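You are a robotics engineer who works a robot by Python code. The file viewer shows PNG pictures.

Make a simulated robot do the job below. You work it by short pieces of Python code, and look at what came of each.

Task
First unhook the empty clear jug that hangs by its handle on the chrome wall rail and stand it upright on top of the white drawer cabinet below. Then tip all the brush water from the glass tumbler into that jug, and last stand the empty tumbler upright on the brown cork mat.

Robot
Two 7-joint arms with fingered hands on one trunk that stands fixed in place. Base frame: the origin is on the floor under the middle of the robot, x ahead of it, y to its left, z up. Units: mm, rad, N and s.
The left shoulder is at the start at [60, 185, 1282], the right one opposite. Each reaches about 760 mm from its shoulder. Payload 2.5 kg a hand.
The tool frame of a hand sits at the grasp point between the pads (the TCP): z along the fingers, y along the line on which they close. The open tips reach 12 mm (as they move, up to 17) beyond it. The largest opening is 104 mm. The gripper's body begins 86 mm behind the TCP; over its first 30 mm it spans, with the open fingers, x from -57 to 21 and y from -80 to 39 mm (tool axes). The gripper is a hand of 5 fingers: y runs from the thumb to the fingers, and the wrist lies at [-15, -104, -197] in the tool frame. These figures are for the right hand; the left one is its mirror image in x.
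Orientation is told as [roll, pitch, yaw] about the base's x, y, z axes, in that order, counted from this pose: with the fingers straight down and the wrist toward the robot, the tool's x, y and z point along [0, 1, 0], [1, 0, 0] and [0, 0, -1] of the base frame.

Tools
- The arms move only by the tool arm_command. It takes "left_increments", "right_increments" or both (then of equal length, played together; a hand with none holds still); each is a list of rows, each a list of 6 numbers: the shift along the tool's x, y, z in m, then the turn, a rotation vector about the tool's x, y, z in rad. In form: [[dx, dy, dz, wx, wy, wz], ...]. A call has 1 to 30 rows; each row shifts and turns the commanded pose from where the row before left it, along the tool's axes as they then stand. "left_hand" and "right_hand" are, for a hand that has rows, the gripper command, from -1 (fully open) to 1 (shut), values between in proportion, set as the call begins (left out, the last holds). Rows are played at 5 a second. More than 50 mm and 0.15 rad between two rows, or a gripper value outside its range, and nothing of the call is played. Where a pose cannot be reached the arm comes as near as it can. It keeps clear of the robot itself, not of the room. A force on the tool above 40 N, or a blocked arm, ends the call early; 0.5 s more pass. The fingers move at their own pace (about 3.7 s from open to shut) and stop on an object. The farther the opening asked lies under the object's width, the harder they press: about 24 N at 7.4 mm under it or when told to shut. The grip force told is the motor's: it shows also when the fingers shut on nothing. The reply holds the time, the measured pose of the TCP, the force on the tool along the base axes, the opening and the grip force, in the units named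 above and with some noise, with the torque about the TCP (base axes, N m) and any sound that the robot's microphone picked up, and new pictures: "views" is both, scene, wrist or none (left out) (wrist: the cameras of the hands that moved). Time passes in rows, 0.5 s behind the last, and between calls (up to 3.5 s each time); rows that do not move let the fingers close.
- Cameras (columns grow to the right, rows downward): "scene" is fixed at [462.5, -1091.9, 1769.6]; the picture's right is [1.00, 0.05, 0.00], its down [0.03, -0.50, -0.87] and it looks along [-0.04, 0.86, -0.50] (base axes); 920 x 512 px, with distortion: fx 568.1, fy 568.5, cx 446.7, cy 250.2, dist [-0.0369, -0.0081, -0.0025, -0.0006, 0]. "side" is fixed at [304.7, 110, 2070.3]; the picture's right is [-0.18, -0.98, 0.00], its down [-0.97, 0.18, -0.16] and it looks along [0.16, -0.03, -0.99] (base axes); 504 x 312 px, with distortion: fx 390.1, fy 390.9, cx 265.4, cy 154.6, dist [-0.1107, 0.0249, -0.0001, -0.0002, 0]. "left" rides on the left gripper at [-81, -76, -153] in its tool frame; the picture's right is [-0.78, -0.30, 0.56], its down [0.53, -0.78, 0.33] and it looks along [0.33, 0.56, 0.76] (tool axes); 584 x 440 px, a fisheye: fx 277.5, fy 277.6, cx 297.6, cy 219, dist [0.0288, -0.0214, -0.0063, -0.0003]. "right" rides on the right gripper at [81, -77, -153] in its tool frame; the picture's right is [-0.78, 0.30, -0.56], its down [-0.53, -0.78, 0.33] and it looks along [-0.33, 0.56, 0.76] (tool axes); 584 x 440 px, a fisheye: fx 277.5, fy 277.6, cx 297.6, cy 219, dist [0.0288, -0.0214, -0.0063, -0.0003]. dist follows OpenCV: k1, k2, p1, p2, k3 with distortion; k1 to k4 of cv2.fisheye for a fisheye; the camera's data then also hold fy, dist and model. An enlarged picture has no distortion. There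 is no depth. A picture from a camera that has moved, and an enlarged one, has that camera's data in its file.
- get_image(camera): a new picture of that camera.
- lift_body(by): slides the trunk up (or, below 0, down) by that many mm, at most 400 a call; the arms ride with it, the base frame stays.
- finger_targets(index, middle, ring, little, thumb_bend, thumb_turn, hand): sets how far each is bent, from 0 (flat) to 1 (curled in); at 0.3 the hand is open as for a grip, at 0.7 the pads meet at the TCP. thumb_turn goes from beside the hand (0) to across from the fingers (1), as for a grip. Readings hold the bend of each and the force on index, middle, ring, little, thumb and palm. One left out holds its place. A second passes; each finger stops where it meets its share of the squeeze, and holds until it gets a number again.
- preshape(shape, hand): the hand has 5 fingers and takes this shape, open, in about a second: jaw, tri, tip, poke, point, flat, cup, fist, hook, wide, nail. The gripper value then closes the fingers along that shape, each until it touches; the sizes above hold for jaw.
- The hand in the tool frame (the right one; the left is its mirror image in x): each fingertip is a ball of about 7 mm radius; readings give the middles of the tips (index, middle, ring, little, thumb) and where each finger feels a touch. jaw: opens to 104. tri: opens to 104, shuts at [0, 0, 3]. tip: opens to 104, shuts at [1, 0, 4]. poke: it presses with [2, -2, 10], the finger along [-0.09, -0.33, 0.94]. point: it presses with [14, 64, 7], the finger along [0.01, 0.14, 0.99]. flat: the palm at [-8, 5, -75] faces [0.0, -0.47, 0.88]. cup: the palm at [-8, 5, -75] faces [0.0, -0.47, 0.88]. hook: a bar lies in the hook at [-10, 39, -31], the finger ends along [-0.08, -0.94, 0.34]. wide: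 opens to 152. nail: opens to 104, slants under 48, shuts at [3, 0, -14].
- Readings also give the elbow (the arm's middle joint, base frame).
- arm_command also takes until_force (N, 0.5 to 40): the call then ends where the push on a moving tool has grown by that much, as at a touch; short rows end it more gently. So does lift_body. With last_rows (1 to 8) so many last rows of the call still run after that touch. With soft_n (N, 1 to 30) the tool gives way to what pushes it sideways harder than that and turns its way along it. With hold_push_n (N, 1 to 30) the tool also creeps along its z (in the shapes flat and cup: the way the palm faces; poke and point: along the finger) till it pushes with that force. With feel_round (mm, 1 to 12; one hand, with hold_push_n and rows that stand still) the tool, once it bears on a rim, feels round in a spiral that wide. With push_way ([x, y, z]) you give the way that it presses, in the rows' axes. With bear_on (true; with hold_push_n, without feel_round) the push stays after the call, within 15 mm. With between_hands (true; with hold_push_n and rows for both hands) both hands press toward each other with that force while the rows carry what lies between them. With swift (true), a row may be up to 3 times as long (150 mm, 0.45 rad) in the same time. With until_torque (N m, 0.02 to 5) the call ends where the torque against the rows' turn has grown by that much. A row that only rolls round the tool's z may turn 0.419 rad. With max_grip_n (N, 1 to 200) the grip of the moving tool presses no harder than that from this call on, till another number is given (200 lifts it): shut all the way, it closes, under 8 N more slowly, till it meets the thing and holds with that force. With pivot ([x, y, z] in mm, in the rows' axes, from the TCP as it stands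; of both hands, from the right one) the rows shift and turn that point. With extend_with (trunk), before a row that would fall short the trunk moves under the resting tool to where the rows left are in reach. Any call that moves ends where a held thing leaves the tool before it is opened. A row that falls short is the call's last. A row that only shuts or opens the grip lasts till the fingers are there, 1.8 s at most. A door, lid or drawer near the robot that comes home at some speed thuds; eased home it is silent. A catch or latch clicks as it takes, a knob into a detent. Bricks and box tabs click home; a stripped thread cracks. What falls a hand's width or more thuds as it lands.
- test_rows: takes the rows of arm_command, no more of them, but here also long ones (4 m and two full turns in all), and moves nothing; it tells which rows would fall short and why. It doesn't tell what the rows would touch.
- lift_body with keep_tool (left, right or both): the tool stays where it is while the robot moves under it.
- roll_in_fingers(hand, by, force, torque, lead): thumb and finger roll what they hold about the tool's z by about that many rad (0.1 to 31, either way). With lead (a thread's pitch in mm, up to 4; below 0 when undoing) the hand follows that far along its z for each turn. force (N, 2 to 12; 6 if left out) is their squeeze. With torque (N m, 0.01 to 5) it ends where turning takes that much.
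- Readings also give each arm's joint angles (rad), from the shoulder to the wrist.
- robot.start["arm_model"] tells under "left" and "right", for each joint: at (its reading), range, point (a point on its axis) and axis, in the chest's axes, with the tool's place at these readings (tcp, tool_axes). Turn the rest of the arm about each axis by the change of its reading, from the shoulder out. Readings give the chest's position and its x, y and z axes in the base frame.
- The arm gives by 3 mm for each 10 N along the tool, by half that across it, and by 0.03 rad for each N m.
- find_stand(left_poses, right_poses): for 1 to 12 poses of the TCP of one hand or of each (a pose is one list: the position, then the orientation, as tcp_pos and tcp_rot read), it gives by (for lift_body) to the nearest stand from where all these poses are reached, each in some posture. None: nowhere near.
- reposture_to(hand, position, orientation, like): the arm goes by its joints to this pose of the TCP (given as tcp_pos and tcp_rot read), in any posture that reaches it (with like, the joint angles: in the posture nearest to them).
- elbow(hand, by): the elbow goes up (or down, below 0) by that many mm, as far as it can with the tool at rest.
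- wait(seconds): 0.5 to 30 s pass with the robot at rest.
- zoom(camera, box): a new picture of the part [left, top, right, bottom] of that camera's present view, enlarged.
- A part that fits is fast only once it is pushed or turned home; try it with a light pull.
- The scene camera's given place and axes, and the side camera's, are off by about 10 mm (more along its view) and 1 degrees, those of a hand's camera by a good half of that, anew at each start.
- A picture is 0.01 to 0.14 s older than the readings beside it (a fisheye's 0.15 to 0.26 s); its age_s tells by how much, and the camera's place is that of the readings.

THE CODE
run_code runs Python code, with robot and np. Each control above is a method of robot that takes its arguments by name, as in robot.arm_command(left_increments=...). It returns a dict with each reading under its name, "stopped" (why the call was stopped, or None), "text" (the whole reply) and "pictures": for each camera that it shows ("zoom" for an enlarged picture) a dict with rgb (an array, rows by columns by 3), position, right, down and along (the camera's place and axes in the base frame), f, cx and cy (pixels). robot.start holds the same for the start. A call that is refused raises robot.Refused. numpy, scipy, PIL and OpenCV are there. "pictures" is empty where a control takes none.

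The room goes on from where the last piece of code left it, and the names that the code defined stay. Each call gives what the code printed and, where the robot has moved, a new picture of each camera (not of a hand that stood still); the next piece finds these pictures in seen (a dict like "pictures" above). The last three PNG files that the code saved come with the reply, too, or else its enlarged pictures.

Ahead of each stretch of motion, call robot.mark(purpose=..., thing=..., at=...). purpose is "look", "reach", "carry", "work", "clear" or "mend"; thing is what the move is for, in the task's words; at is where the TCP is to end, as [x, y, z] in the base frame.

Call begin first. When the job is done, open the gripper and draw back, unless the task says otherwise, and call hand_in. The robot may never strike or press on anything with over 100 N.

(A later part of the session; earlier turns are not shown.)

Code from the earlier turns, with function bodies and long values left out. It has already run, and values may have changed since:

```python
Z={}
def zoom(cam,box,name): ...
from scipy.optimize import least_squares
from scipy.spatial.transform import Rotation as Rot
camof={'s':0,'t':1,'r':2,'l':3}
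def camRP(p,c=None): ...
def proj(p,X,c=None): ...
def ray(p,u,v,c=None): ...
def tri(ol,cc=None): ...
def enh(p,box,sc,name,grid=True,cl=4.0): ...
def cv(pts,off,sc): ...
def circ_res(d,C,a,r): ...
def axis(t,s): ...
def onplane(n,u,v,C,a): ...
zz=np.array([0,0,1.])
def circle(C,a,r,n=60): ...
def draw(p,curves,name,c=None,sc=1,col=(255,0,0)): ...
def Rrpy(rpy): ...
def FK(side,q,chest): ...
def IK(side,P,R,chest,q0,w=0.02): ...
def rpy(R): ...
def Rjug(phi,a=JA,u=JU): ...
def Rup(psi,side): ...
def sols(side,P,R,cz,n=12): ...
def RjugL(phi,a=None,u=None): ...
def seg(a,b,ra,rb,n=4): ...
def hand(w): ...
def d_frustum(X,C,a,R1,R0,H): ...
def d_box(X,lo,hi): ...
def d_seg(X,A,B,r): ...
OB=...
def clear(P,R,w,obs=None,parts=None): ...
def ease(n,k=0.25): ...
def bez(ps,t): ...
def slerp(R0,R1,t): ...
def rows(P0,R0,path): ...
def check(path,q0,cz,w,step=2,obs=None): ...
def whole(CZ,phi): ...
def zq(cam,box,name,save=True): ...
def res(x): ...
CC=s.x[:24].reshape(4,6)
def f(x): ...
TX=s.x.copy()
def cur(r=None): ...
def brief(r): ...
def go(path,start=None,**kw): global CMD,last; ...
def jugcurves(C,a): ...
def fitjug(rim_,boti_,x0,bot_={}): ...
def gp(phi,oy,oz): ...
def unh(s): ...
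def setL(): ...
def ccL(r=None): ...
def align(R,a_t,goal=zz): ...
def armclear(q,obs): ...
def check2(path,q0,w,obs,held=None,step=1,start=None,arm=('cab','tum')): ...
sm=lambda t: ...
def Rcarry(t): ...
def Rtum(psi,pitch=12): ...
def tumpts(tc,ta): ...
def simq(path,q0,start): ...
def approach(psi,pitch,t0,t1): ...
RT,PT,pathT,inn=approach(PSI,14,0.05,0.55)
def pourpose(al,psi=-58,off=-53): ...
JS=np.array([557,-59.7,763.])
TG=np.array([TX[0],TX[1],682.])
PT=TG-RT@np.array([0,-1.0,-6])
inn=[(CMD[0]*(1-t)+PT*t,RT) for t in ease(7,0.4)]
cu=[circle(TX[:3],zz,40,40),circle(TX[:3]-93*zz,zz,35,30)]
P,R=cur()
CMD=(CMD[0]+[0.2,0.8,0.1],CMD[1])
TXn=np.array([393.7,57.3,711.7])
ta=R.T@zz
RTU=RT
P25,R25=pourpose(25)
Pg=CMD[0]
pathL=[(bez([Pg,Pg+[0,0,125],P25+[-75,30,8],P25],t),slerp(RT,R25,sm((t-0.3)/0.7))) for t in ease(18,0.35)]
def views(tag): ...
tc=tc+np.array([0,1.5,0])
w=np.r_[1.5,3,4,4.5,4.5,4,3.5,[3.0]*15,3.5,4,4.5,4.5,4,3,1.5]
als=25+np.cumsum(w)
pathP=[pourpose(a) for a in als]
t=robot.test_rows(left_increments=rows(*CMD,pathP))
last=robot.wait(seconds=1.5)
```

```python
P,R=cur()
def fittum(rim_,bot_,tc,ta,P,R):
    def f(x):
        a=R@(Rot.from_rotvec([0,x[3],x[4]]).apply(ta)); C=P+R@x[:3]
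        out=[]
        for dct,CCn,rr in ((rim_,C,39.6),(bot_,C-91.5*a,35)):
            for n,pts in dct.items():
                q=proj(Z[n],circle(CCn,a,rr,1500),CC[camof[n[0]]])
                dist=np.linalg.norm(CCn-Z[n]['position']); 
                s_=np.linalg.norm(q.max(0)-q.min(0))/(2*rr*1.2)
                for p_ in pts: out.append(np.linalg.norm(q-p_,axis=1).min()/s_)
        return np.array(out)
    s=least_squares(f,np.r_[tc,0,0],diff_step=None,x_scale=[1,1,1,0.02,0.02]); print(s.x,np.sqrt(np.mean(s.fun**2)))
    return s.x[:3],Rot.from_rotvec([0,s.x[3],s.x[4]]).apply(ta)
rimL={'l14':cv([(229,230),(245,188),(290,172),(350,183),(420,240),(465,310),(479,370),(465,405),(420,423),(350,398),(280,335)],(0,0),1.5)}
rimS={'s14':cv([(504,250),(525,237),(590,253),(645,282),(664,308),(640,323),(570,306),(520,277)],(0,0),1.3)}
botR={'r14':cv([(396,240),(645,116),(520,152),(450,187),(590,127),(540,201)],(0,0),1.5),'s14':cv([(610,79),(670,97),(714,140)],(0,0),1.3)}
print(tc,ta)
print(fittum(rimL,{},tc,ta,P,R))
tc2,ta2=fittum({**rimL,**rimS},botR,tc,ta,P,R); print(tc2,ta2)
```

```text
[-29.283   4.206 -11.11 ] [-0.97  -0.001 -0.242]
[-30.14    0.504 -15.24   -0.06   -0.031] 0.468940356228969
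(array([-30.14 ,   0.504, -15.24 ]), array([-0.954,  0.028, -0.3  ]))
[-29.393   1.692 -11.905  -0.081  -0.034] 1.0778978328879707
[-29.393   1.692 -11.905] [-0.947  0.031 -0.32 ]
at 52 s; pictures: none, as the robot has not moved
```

```python
RM=align(RTU,ta2); MT=np.array([532,77,623.3]); PM=MT+92.7*zz-RM@tc2
PMa=PM+[0,0,16]
Pb,Rb=pourpose(64)
up=lambda pr,h:(pr[0]+[0,0,h],pr[1])
pathB=[up(pourpose(a),h) for a,h in zip([117.5,112,104,96,88,80,72,64],np.linspace(0.5,6,8))]
Pb=Pb+[0,0,6]
ts=np.cumsum(np.r_[0.35,0.6,0.8,[1]*9,0.85,0.6,0.35,0.12]); ts/=ts[-1]
rs=np.minimum(1,np.cumsum(np.r_[[1]*7,0.8,0.6,0.4,0.2,[0]*5])/9)
pathB+=[(bez([Pb,Pb+[0,70,0],PM+[0,10,115],PMa],t),slerp(Rb,RM,r_)) for t,r_ in zip(ts,rs)]
q3=check2(pathB+[(PM,RM)],last['left_joint angles'],78,['wall','cab','jug','rhand'],tumpts(tc2,ta2),arm=('cab',),step=2)
rw=np.array(rows(*CMD,pathB)); print(np.linalg.norm(rw[:,:3],axis=1).round(3),np.linalg.norm(rw[:,3:],axis=1).round(3))
t=robot.test_rows(left_increments=rows(*CMD,pathB+[(PM,RM)])); print(t['text']); assert t['text'].startswith('every')
assert min(OB['jug'](P+tumpts(tc2,ta2)@R.T).min() for P,R in pathB)>12
robot.mark(purpose="carry",thing="empty tumbler",at=[float(v) for v in PM])
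go(pathB,CMD)
setL(); P,R=cur()
zq('left',[200,130,460,420],'l15',False); zq('right',[55,185,175,305],'r15',False); zq('scene',[450,340,540,420],'s15',False)
cu=[circle(P+R@tc2,R@ta2,39.6,24),circle(P+R@(tc2-92*ta2),R@ta2,35,24)]
draw(Z['l15'],cu,'a',CC[3],1.5); draw(Z['r15'],cu,'b',CC[2],1.5); draw(Z['s15'],cu,'c',CC[0],1.3)
```

```text
0 [565. -40. 835.] [ 1.28  0.32 -1.4   1.89 -0.3  -1.31  0.82] dq 0.02 0.0 [312. 252. 815.] {'jug': (30, 'thumb')} held {'jug': 24} arm {'cab': 156}
2 [569. -29. 834.] [ 1.23  0.36 -1.3   1.91 -0.26 -1.28  0.96] dq 0.08 0.0 [306. 263. 804.] {'jug': (26, 'thumb')} held {'jug': 27} arm {'cab': 152}
4 [574. -16. 830.] [ 1.16  0.4  -1.19  1.92 -0.19 -1.24  1.13] dq 0.08 0.0 [297. 274. 790.] {'jug': (21, 'thumb')} held {'jug': 30} arm {'cab': 147}
6 [578.  -7. 827.] [ 1.08  0.43 -1.07  1.93 -0.12 -1.2   1.29] dq 0.08 0.0 [288. 282. 776.] {'jug': (20, 'thumb')} held {'jug': 23} arm {'cab': 141}
8 [579.   3. 827.] [ 1.03  0.47 -0.96  1.94  0.   -1.14  1.41] dq 0.08 0.0 [278. 292. 767.] {'jug': (24, 'thumb')} held {'jug': 20} arm {'cab': 141}
10 [577.  23. 825.] [ 0.97  0.56 -0.85  1.96  0.19 -1.05  1.49] dq 0.1 0.0 [263. 315. 763.] {'jug': (30, 'thumb')} held {'jug': 21} arm {'cab': 152}
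12 [569.  46. 819.] [ 0.89  0.66 -0.74  1.98  0.38 -0.94  1.56] dq 0.1 0.0 [241. 340. 757.] {'jug': (41, 'thumb')} held {'jug': 24} arm {'cab': 163}
14 [559.  62. 806.] [ 0.78  0.75 -0.66  1.98  0.56 -0.81  1.63] dq 0.09 0.0 [217. 359. 751.] {'jug': (52, 'thumb')} held {'jug': 25} arm {'cab': 168}
16 [548.  73. 786.] [ 0.68  0.81 -0.62  1.98  0.67 -0.68  1.67] dq 0.06 0.0 [195. 372. 744.] {'jug': (59, 'thumb')} held {'jug': 29} arm {'cab': 162}
18 [538.  77. 758.] [ 0.57  0.83 -0.61  1.97  0.69 -0.58  1.69] dq 0.05 0.0 [176. 377. 735.] {} held {'jug': 32} arm {'cab': 143}
20 [533.  77. 724.] [ 0.47  0.82 -0.61  1.95  0.62 -0.49  1.68] dq 0.04 0.0 [163. 374. 722.] {} held {'cab': 42, 'jug': 32} arm {'cab': 112}
22 [532.  75. 703.] [ 0.43  0.8  -0.62  1.91  0.58 -0.44  1.67] dq 0.02 0.0 [157. 370. 714.] {'cab': (42, 'fingers')} held {'cab': 21, 'jug': 33} arm {'cab': 92}
24 [532.  75. 684.] [ 0.4   0.78 -0.63  1.87  0.56 -0.39  1.65] dq 0.04 0.0 [153. 366. 708.] {'cab': (23, 'fingers')} held {'cab': 3, 'jug': 36} arm {'cab': 75}
[0.002 0.005 0.007 0.007 0.007 0.006 0.005 0.004 0.006 0.009 0.011 0.013 0.012 0.012 0.012 0.012 0.013 0.014 0.016 0.018 0.017 0.013 0.008 0.003] [0.044 0.096 0.14  0.14  0.14  0.14  0.14  0.14  0.118 0.118 0.118 0.118 0.118 0.118 0.118 0.094 0.071 0.047 0.024 0.    0.    0.    0.    0.   ]
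every row is in reach
left fingertips at the last pose, as now bent (base frame): [[575.0, 84.0, 688.0], [572.0, 90.0, 673.0], [568.0, 98.0, 659.0], [575.0, 127.0, 652.0], [495.0, 58.0, 684.0]]
stopped: None
time_s: 57.5
left_tcp_pos: [531.4, 74.9, 698.3]
left_tcp_rot: [-1.243, -0.032, 0.348]
left_contact_force: [-0.5, -0.4, -1.6]
left_moment: [0.0, 0.02, 0.0]
left_width: 67.2
left_finger_force: 22.7
left_shape: wide
left_bend: [0.4, 0.42, 0.44, 0.3, 0.49, 0.99]
left_finger forces: [8.7, 11.0, 2.6, 0.0, 21.6, 0.0]
left_fingertips: [[-4.4, 45.3, 5.4], [12.3, 42.5, 3.9], [27.8, 41.6, 0.5], [42.7, 57.8, -21.9], [-1.6, -39.0, 2.4]]
left_touch: [[-6.2, 40.2, 1.2], [10.9, 39.3, 4.7], [26.7, 35.9, 0.9], -, [-1.0, -35.2, 0.8]]
left_joint angles: [0.421, 0.789, -0.614, 1.908, 0.572, -0.436, 1.662]
left_elbow: [156.0, 365.3, 712.2]
left joints allow a turn about the tool's z of: [6.283, -2.618]
chest position: [-0.1, 0.8, 886.6]
err [-0.6 -0.1 -2. ] [0.002 0.    0.   ]
at 57 s; pictures: scene, left, side, a.png, b.png, c.png
```

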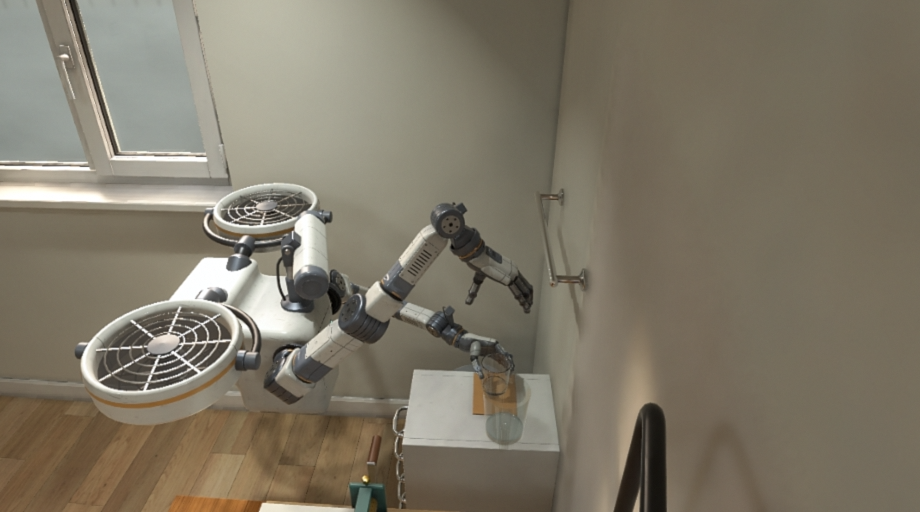

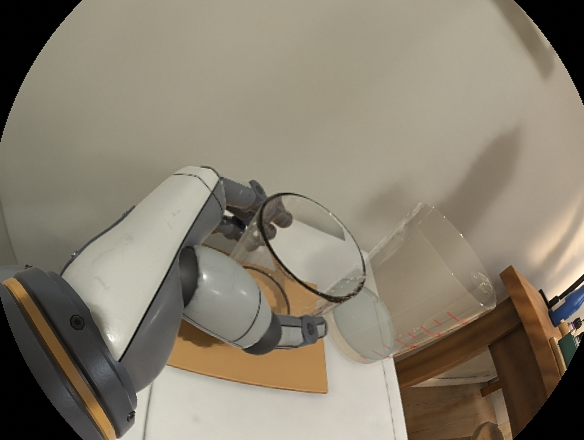

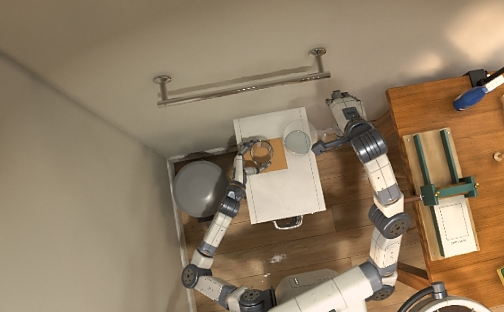

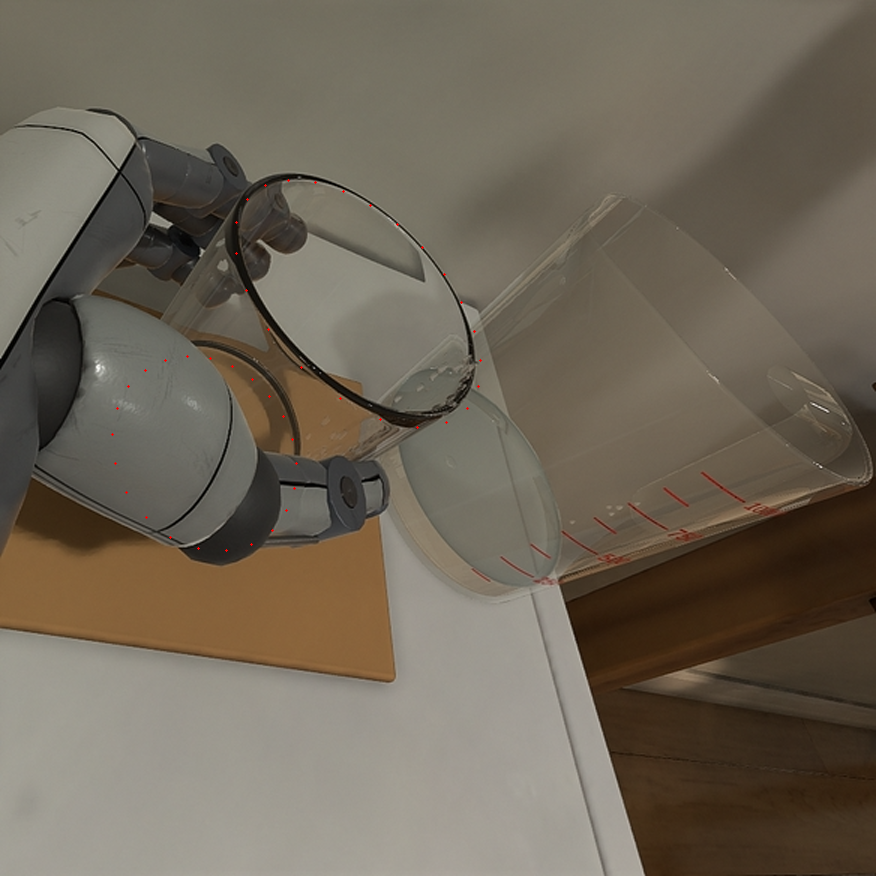

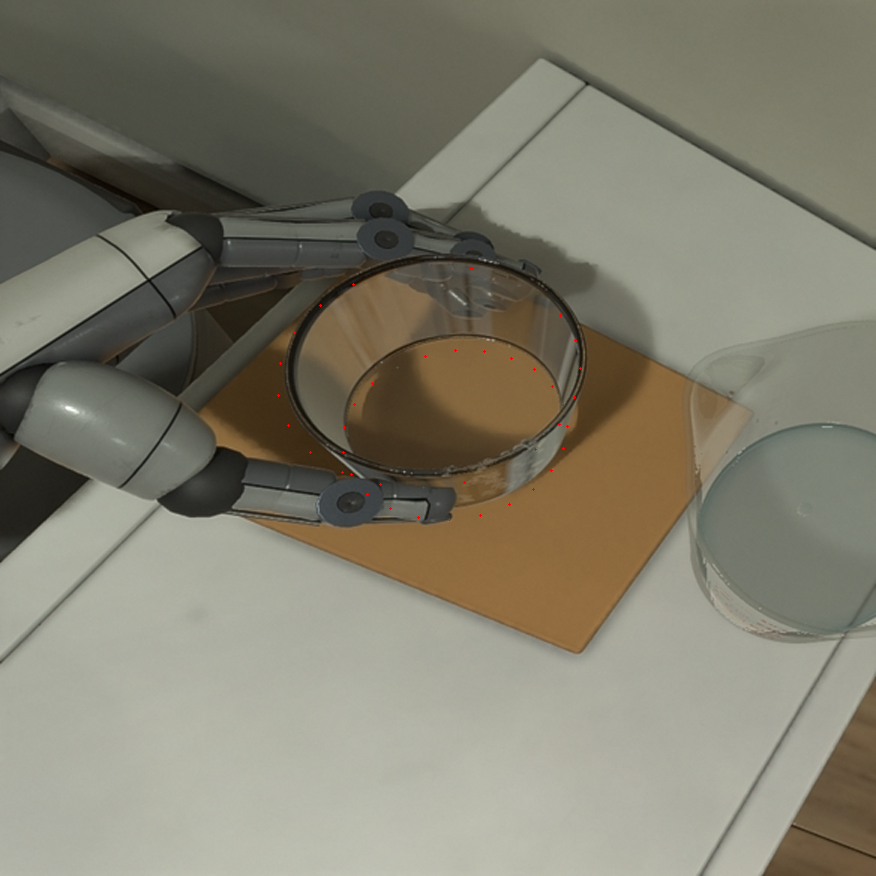

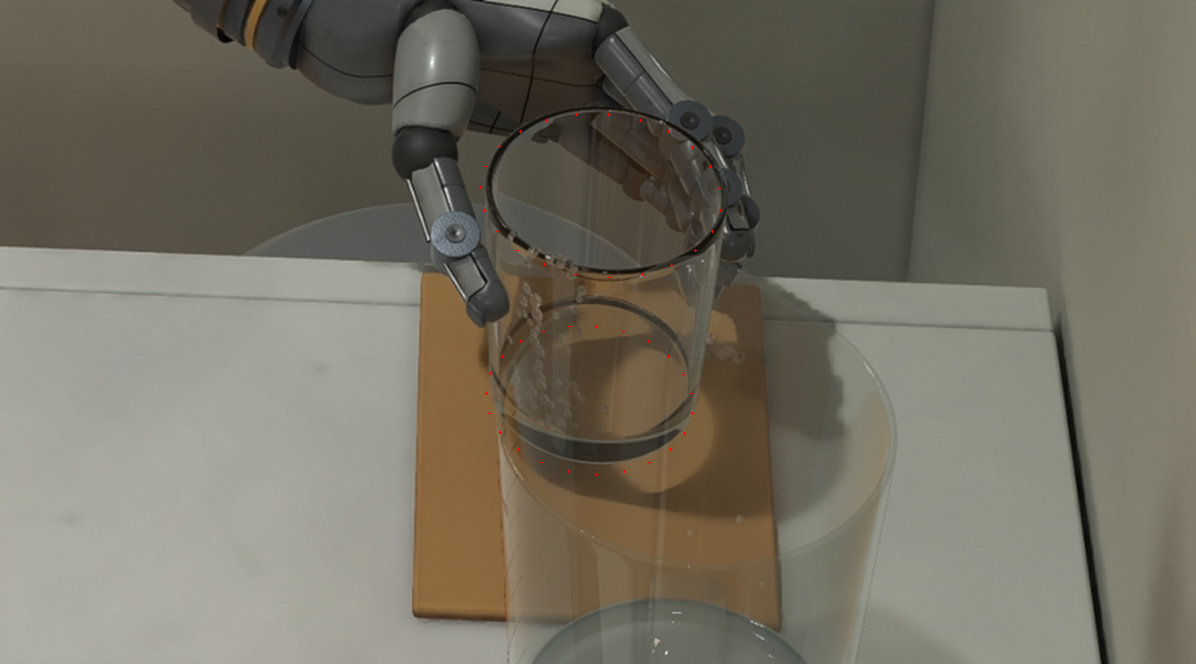

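```python
path=[(PM+[0,0,z_],RM) for z_ in (12,8,5,3,1,-1,-3,-5,-7,-9)]
go(path,CMD,until_force=3.5)
zq('scene',[450,340,540,420],'s16');
```

```text
stopped: stopped in row 9 (left hand): the force on the tool changed by as much as was asked; the commanded pose now lies on the row's line, as far along as the tool got
time_s: 59.7
left_tcp_pos: [531.6, 75.5, 684.7]
left_tcp_rot: [-1.248, -0.038, 0.35]
left_contact_force: [0.5, -0.2, -0.5]
left_moment: [-0.03, -0.09, 0.0]
left_width: 67.1
left_finger_force: 21.7
left_shape: wide
left_bend: [0.4, 0.42, 0.44, 0.3, 0.5, 0.98]
left_finger forces: [9.0, 10.7, 2.3, 0.0, 21.3, 0.1]
left_fingertips: [[-4.4, 45.3, 5.4], [12.3, 42.5, 3.9], [27.2, 40.8, -0.4], [42.7, 57.8, -21.9], [-2.5, -40.3, 3.2]]
left_touch: [[-6.0, 40.0, 1.2], [10.2, 38.7, 5.1], [26.7, 35.8, 1.1], -, [-2.0, -35.3, 1.3]]
left_joint angles: [0.384, 0.775, -0.614, 1.878, 0.555, -0.384, 1.644]
left_elbow: [149.3, 365.1, 708.4]
left joints allow a turn about the tool's z of: [2.443, -2.793]
chest position: [-0.1, 0.8, 886.5]
stopped in row 9 (left hand): the force on the tool changed by as much as was asked; the commanded pose now lies on the row's line, as far along as the tool got
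err [-0.4  0.5  9.4] [-0.    -0.007  0.002]
at 60 s; pictures: scene, left, side, s16.png
```

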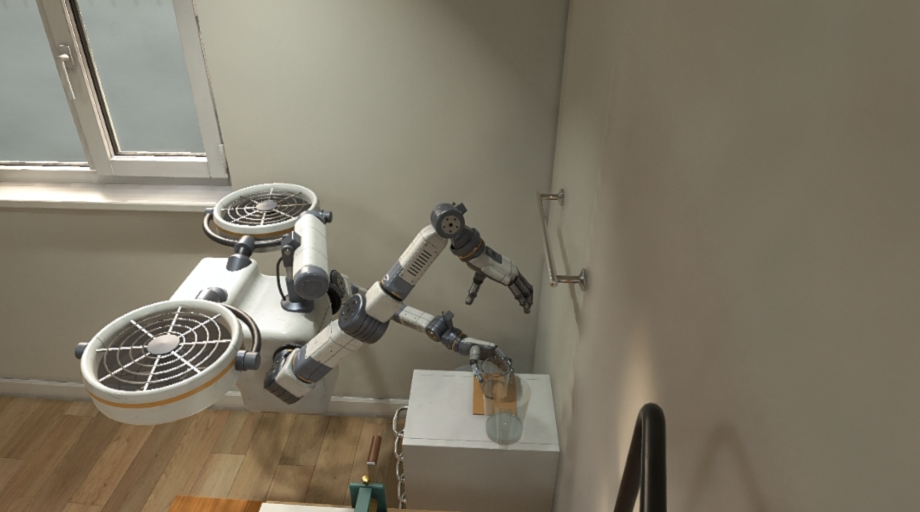

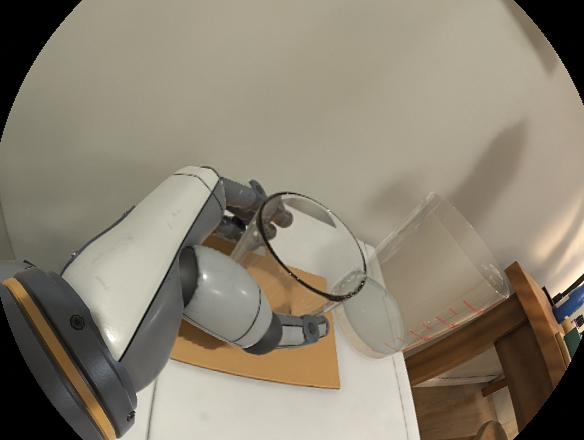

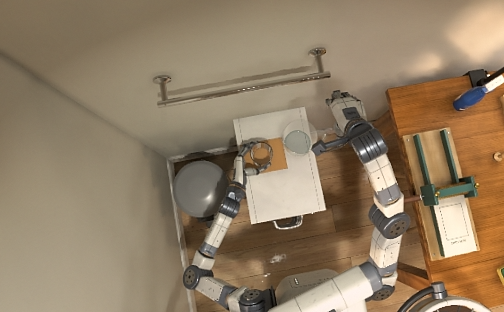

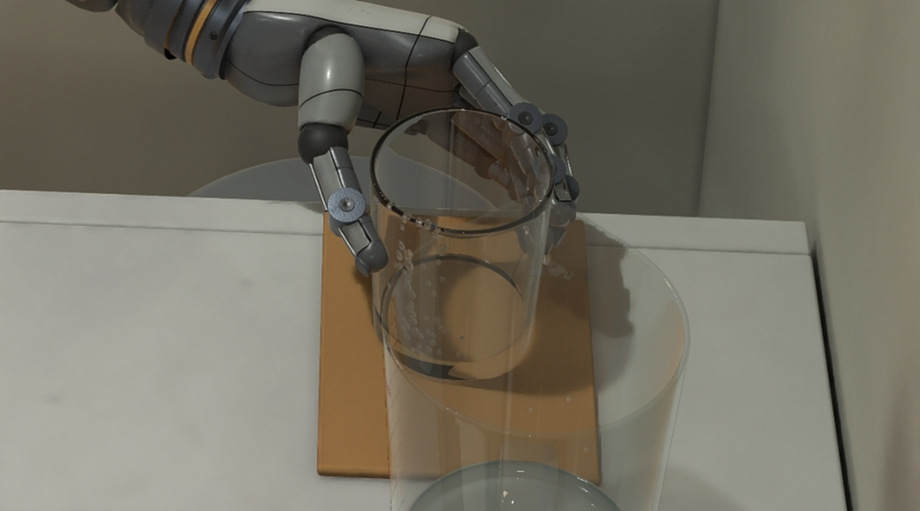

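```python
P,R=cur(); CMD=(np.array([PM[0],PM[1],P[2]]),RM)
TX[:3]=P+R@tc2
P0=CMD[0]; PE=P0-125*RM[:,2]+[-10,0,70]
pathE=[(bez([P0,P0-95*RM[:,2],PE],t),RM) for t in ease(11,0.35)]
check2(pathE,last['left_joint angles'],115,['wall','cab','jug','tum'],step=2)
t=robot.test_rows(left_increments=rows(*CMD,pathE)); print(t['text']); assert t['text'].startswith('every')
robot.mark(purpose="clear",thing="empty tumbler",at=[float(v) for v in PE])
go([CMD],CMD,left_hand=-0.65)
assert last['left_width']>105 and max(last['left_finger forces'])<0.6
go(pathE,CMD,left_hand=-1)
zq('scene',[395,335,570,460],'s17'); zq('side',[225,100,335,230],'t17'); zq('right',[50,180,220,340],'r17');
```

```text
0 [530.  79. 686.] [ 0.39  0.8  -0.62  1.88  0.58 -0.39  1.65] dq 0.02 0.0 [151. 370. 710.] {'cab': (27, 'fingers'), 'tum': (13, 'thumb')} held None arm {'cab': 78, 'tum': 133}
2 [520. 106. 699.] [ 0.37  0.93 -0.6   1.93  0.66 -0.34  1.66] dq 0.08 0.0 [138. 394. 733.] {'cab': (40, 'fingers'), 'tum': (24, 'fingers')} held None arm {'cab': 103, 'tum': 160}
4 [506. 138. 721.] [ 0.36  1.11 -0.58  2.    0.78 -0.27  1.68] dq 0.09 0.0 [122. 422. 770.] {'tum': (44, 'fingers')} held None arm {'cab': 140, 'tum': 196}
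6 [494. 163. 749.] [ 0.38  1.29 -0.58  2.05  0.91 -0.2   1.7 ] dq 0.09 0.0 [107. 441. 813.] {} held None arm {'cab': 178, 'tum': 229}
8 [484. 180. 780.] [ 0.46  1.45 -0.63  2.09  1.1  -0.15  1.65] dq 0.11 0.0 [ 94. 452. 854.] {} held None arm {'cab': 213, 'tum': 257}
10 [480. 186. 795.] [ 0.5   1.51 -0.65  2.11  1.24 -0.14  1.55] dq 0.04 0.0 [ 88. 454. 868.] {} held None arm {'cab': 228, 'tum': 269}
every row is in reach
left fingertips at the last pose, as now bent (base frame): [[524.0, 195.0, 798.0], [520.0, 201.0, 782.0], [516.0, 209.0, 768.0], [523.0, 238.0, 761.0], [443.0, 169.0, 793.0]]
stopped: None
time_s: 61.4
left_tcp_pos: [530.7, 74.9, 684.9]
left_tcp_rot: [-1.245, -0.03, 0.348]
left_contact_force: [-0.3, -0.2, -0.5]
left_mean force: [0.16, 0.14, -0.26]
left_moment: [0.01, 0.0, 0.02]
left_width: 127.1
left_finger_force: 0.2
left_shape: wide
left_bend: [0.24, 0.24, 0.23, 0.15, 0.01, 1.0]
left_finger forces: [0.0, 0.1, 0.0, 0.0, 0.1, 0.0]
left_fingertips: [[-6.2, 69.4, -3.5], [11.2, 70.5, -1.7], [28.7, 69.5, -6.3], [43.1, 68.0, -28.5], [0.0, -71.4, -4.7]]
left_joint angles: [0.389, 0.773, -0.618, 1.88, 0.56, -0.394, 1.646]
left_elbow: [151.3, 365.5, 707.2]
left joints allow a turn about the tool's z of: [2.443, -2.793]
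chest position: [-0.2, 0.8, 886.6]
err [-1.3 -0.1  0.2] [-0.     0.001  0.   ]
stopped: None
time_s: 64.2
left_tcp_pos: [479.1, 187.0, 794.8]
left_tcp_rot: [-1.245, -0.03, 0.348]
left_contact_force: [0.2, -0.2, -0.2]
left_moment: [0.04, -0.05, 0.0]
left_width: 150.4
left_finger_force: 0.0
left_shape: wide
left_bend: [0.14, 0.16, 0.13, 0.0, 0.0, 1.0]
left_finger forces: [0.1, 0.0, 0.0, 0.1, 0.1, 0.1]
left_fingertips: [[-6.6, 82.9, -13.4], [11.7, 83.3, -13.0], [27.2, 83.2, -17.4], [44.4, 77.0, -36.0], [-0.5, -83.3, -14.7]]
left_joint angles: [0.454, 1.517, -0.611, 2.11, 1.229, -0.134, 1.569]
left_elbow: [83.7, 455.0, 869.0]
left joints allow a turn about the tool's z of: [6.283, -2.443]
chest position: [-0.2, 0.8, 886.6]
err [-1.3  1.1  0.1] [-0.     0.001  0.   ]
at 64 s; pictures: scene, left, side, s17.png, t17.png, r17.png
```

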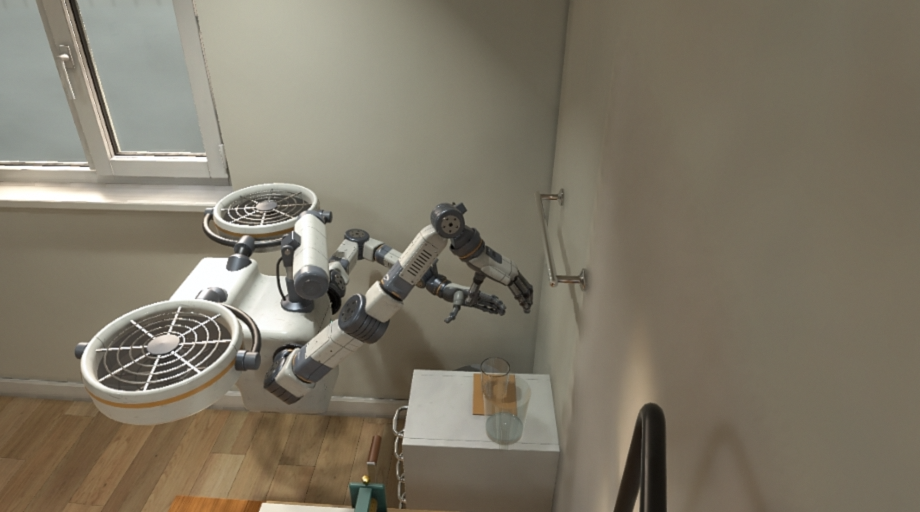

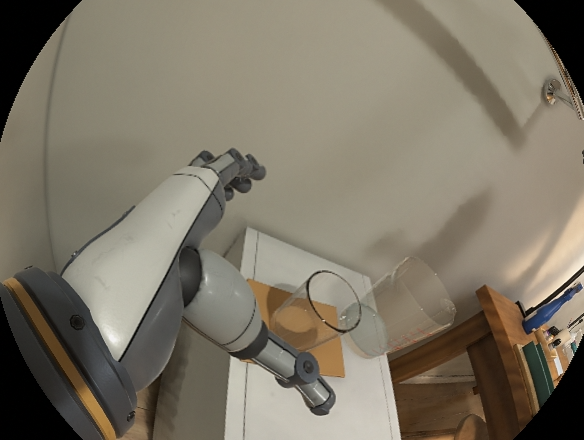

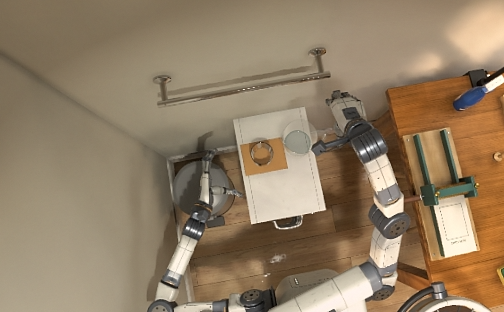

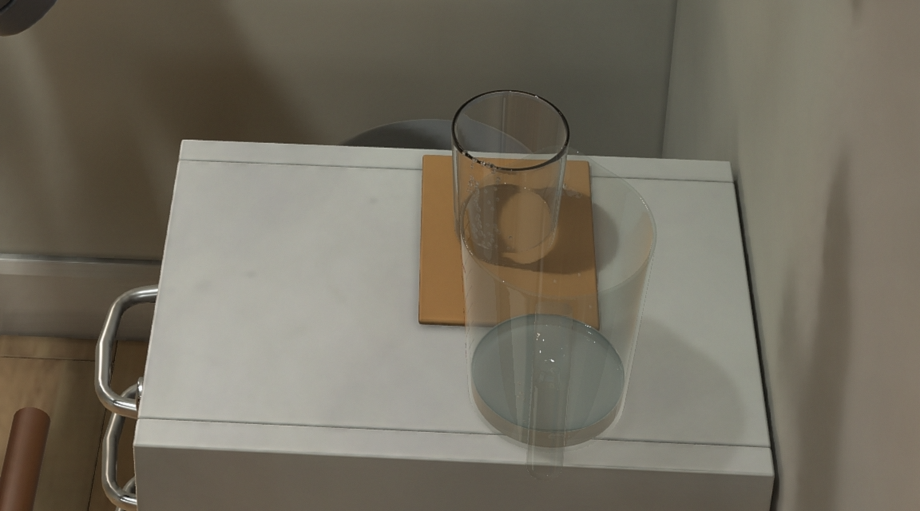

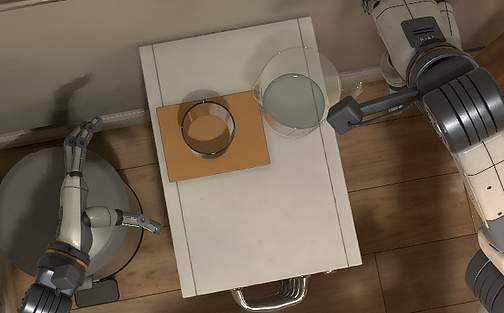

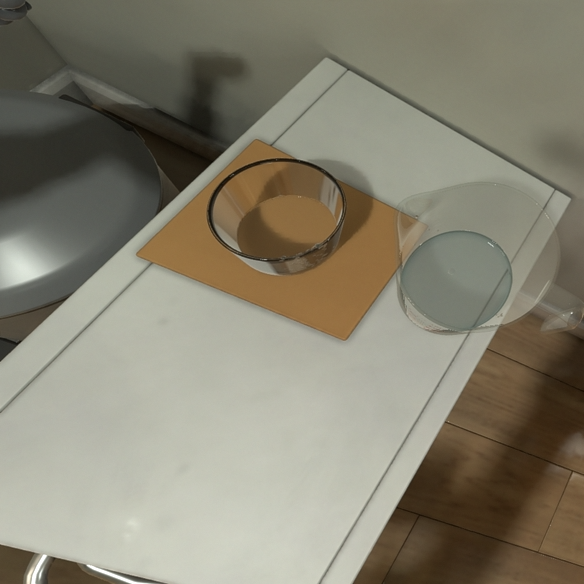

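Request:
hand_in()

```text
Handed in.
```

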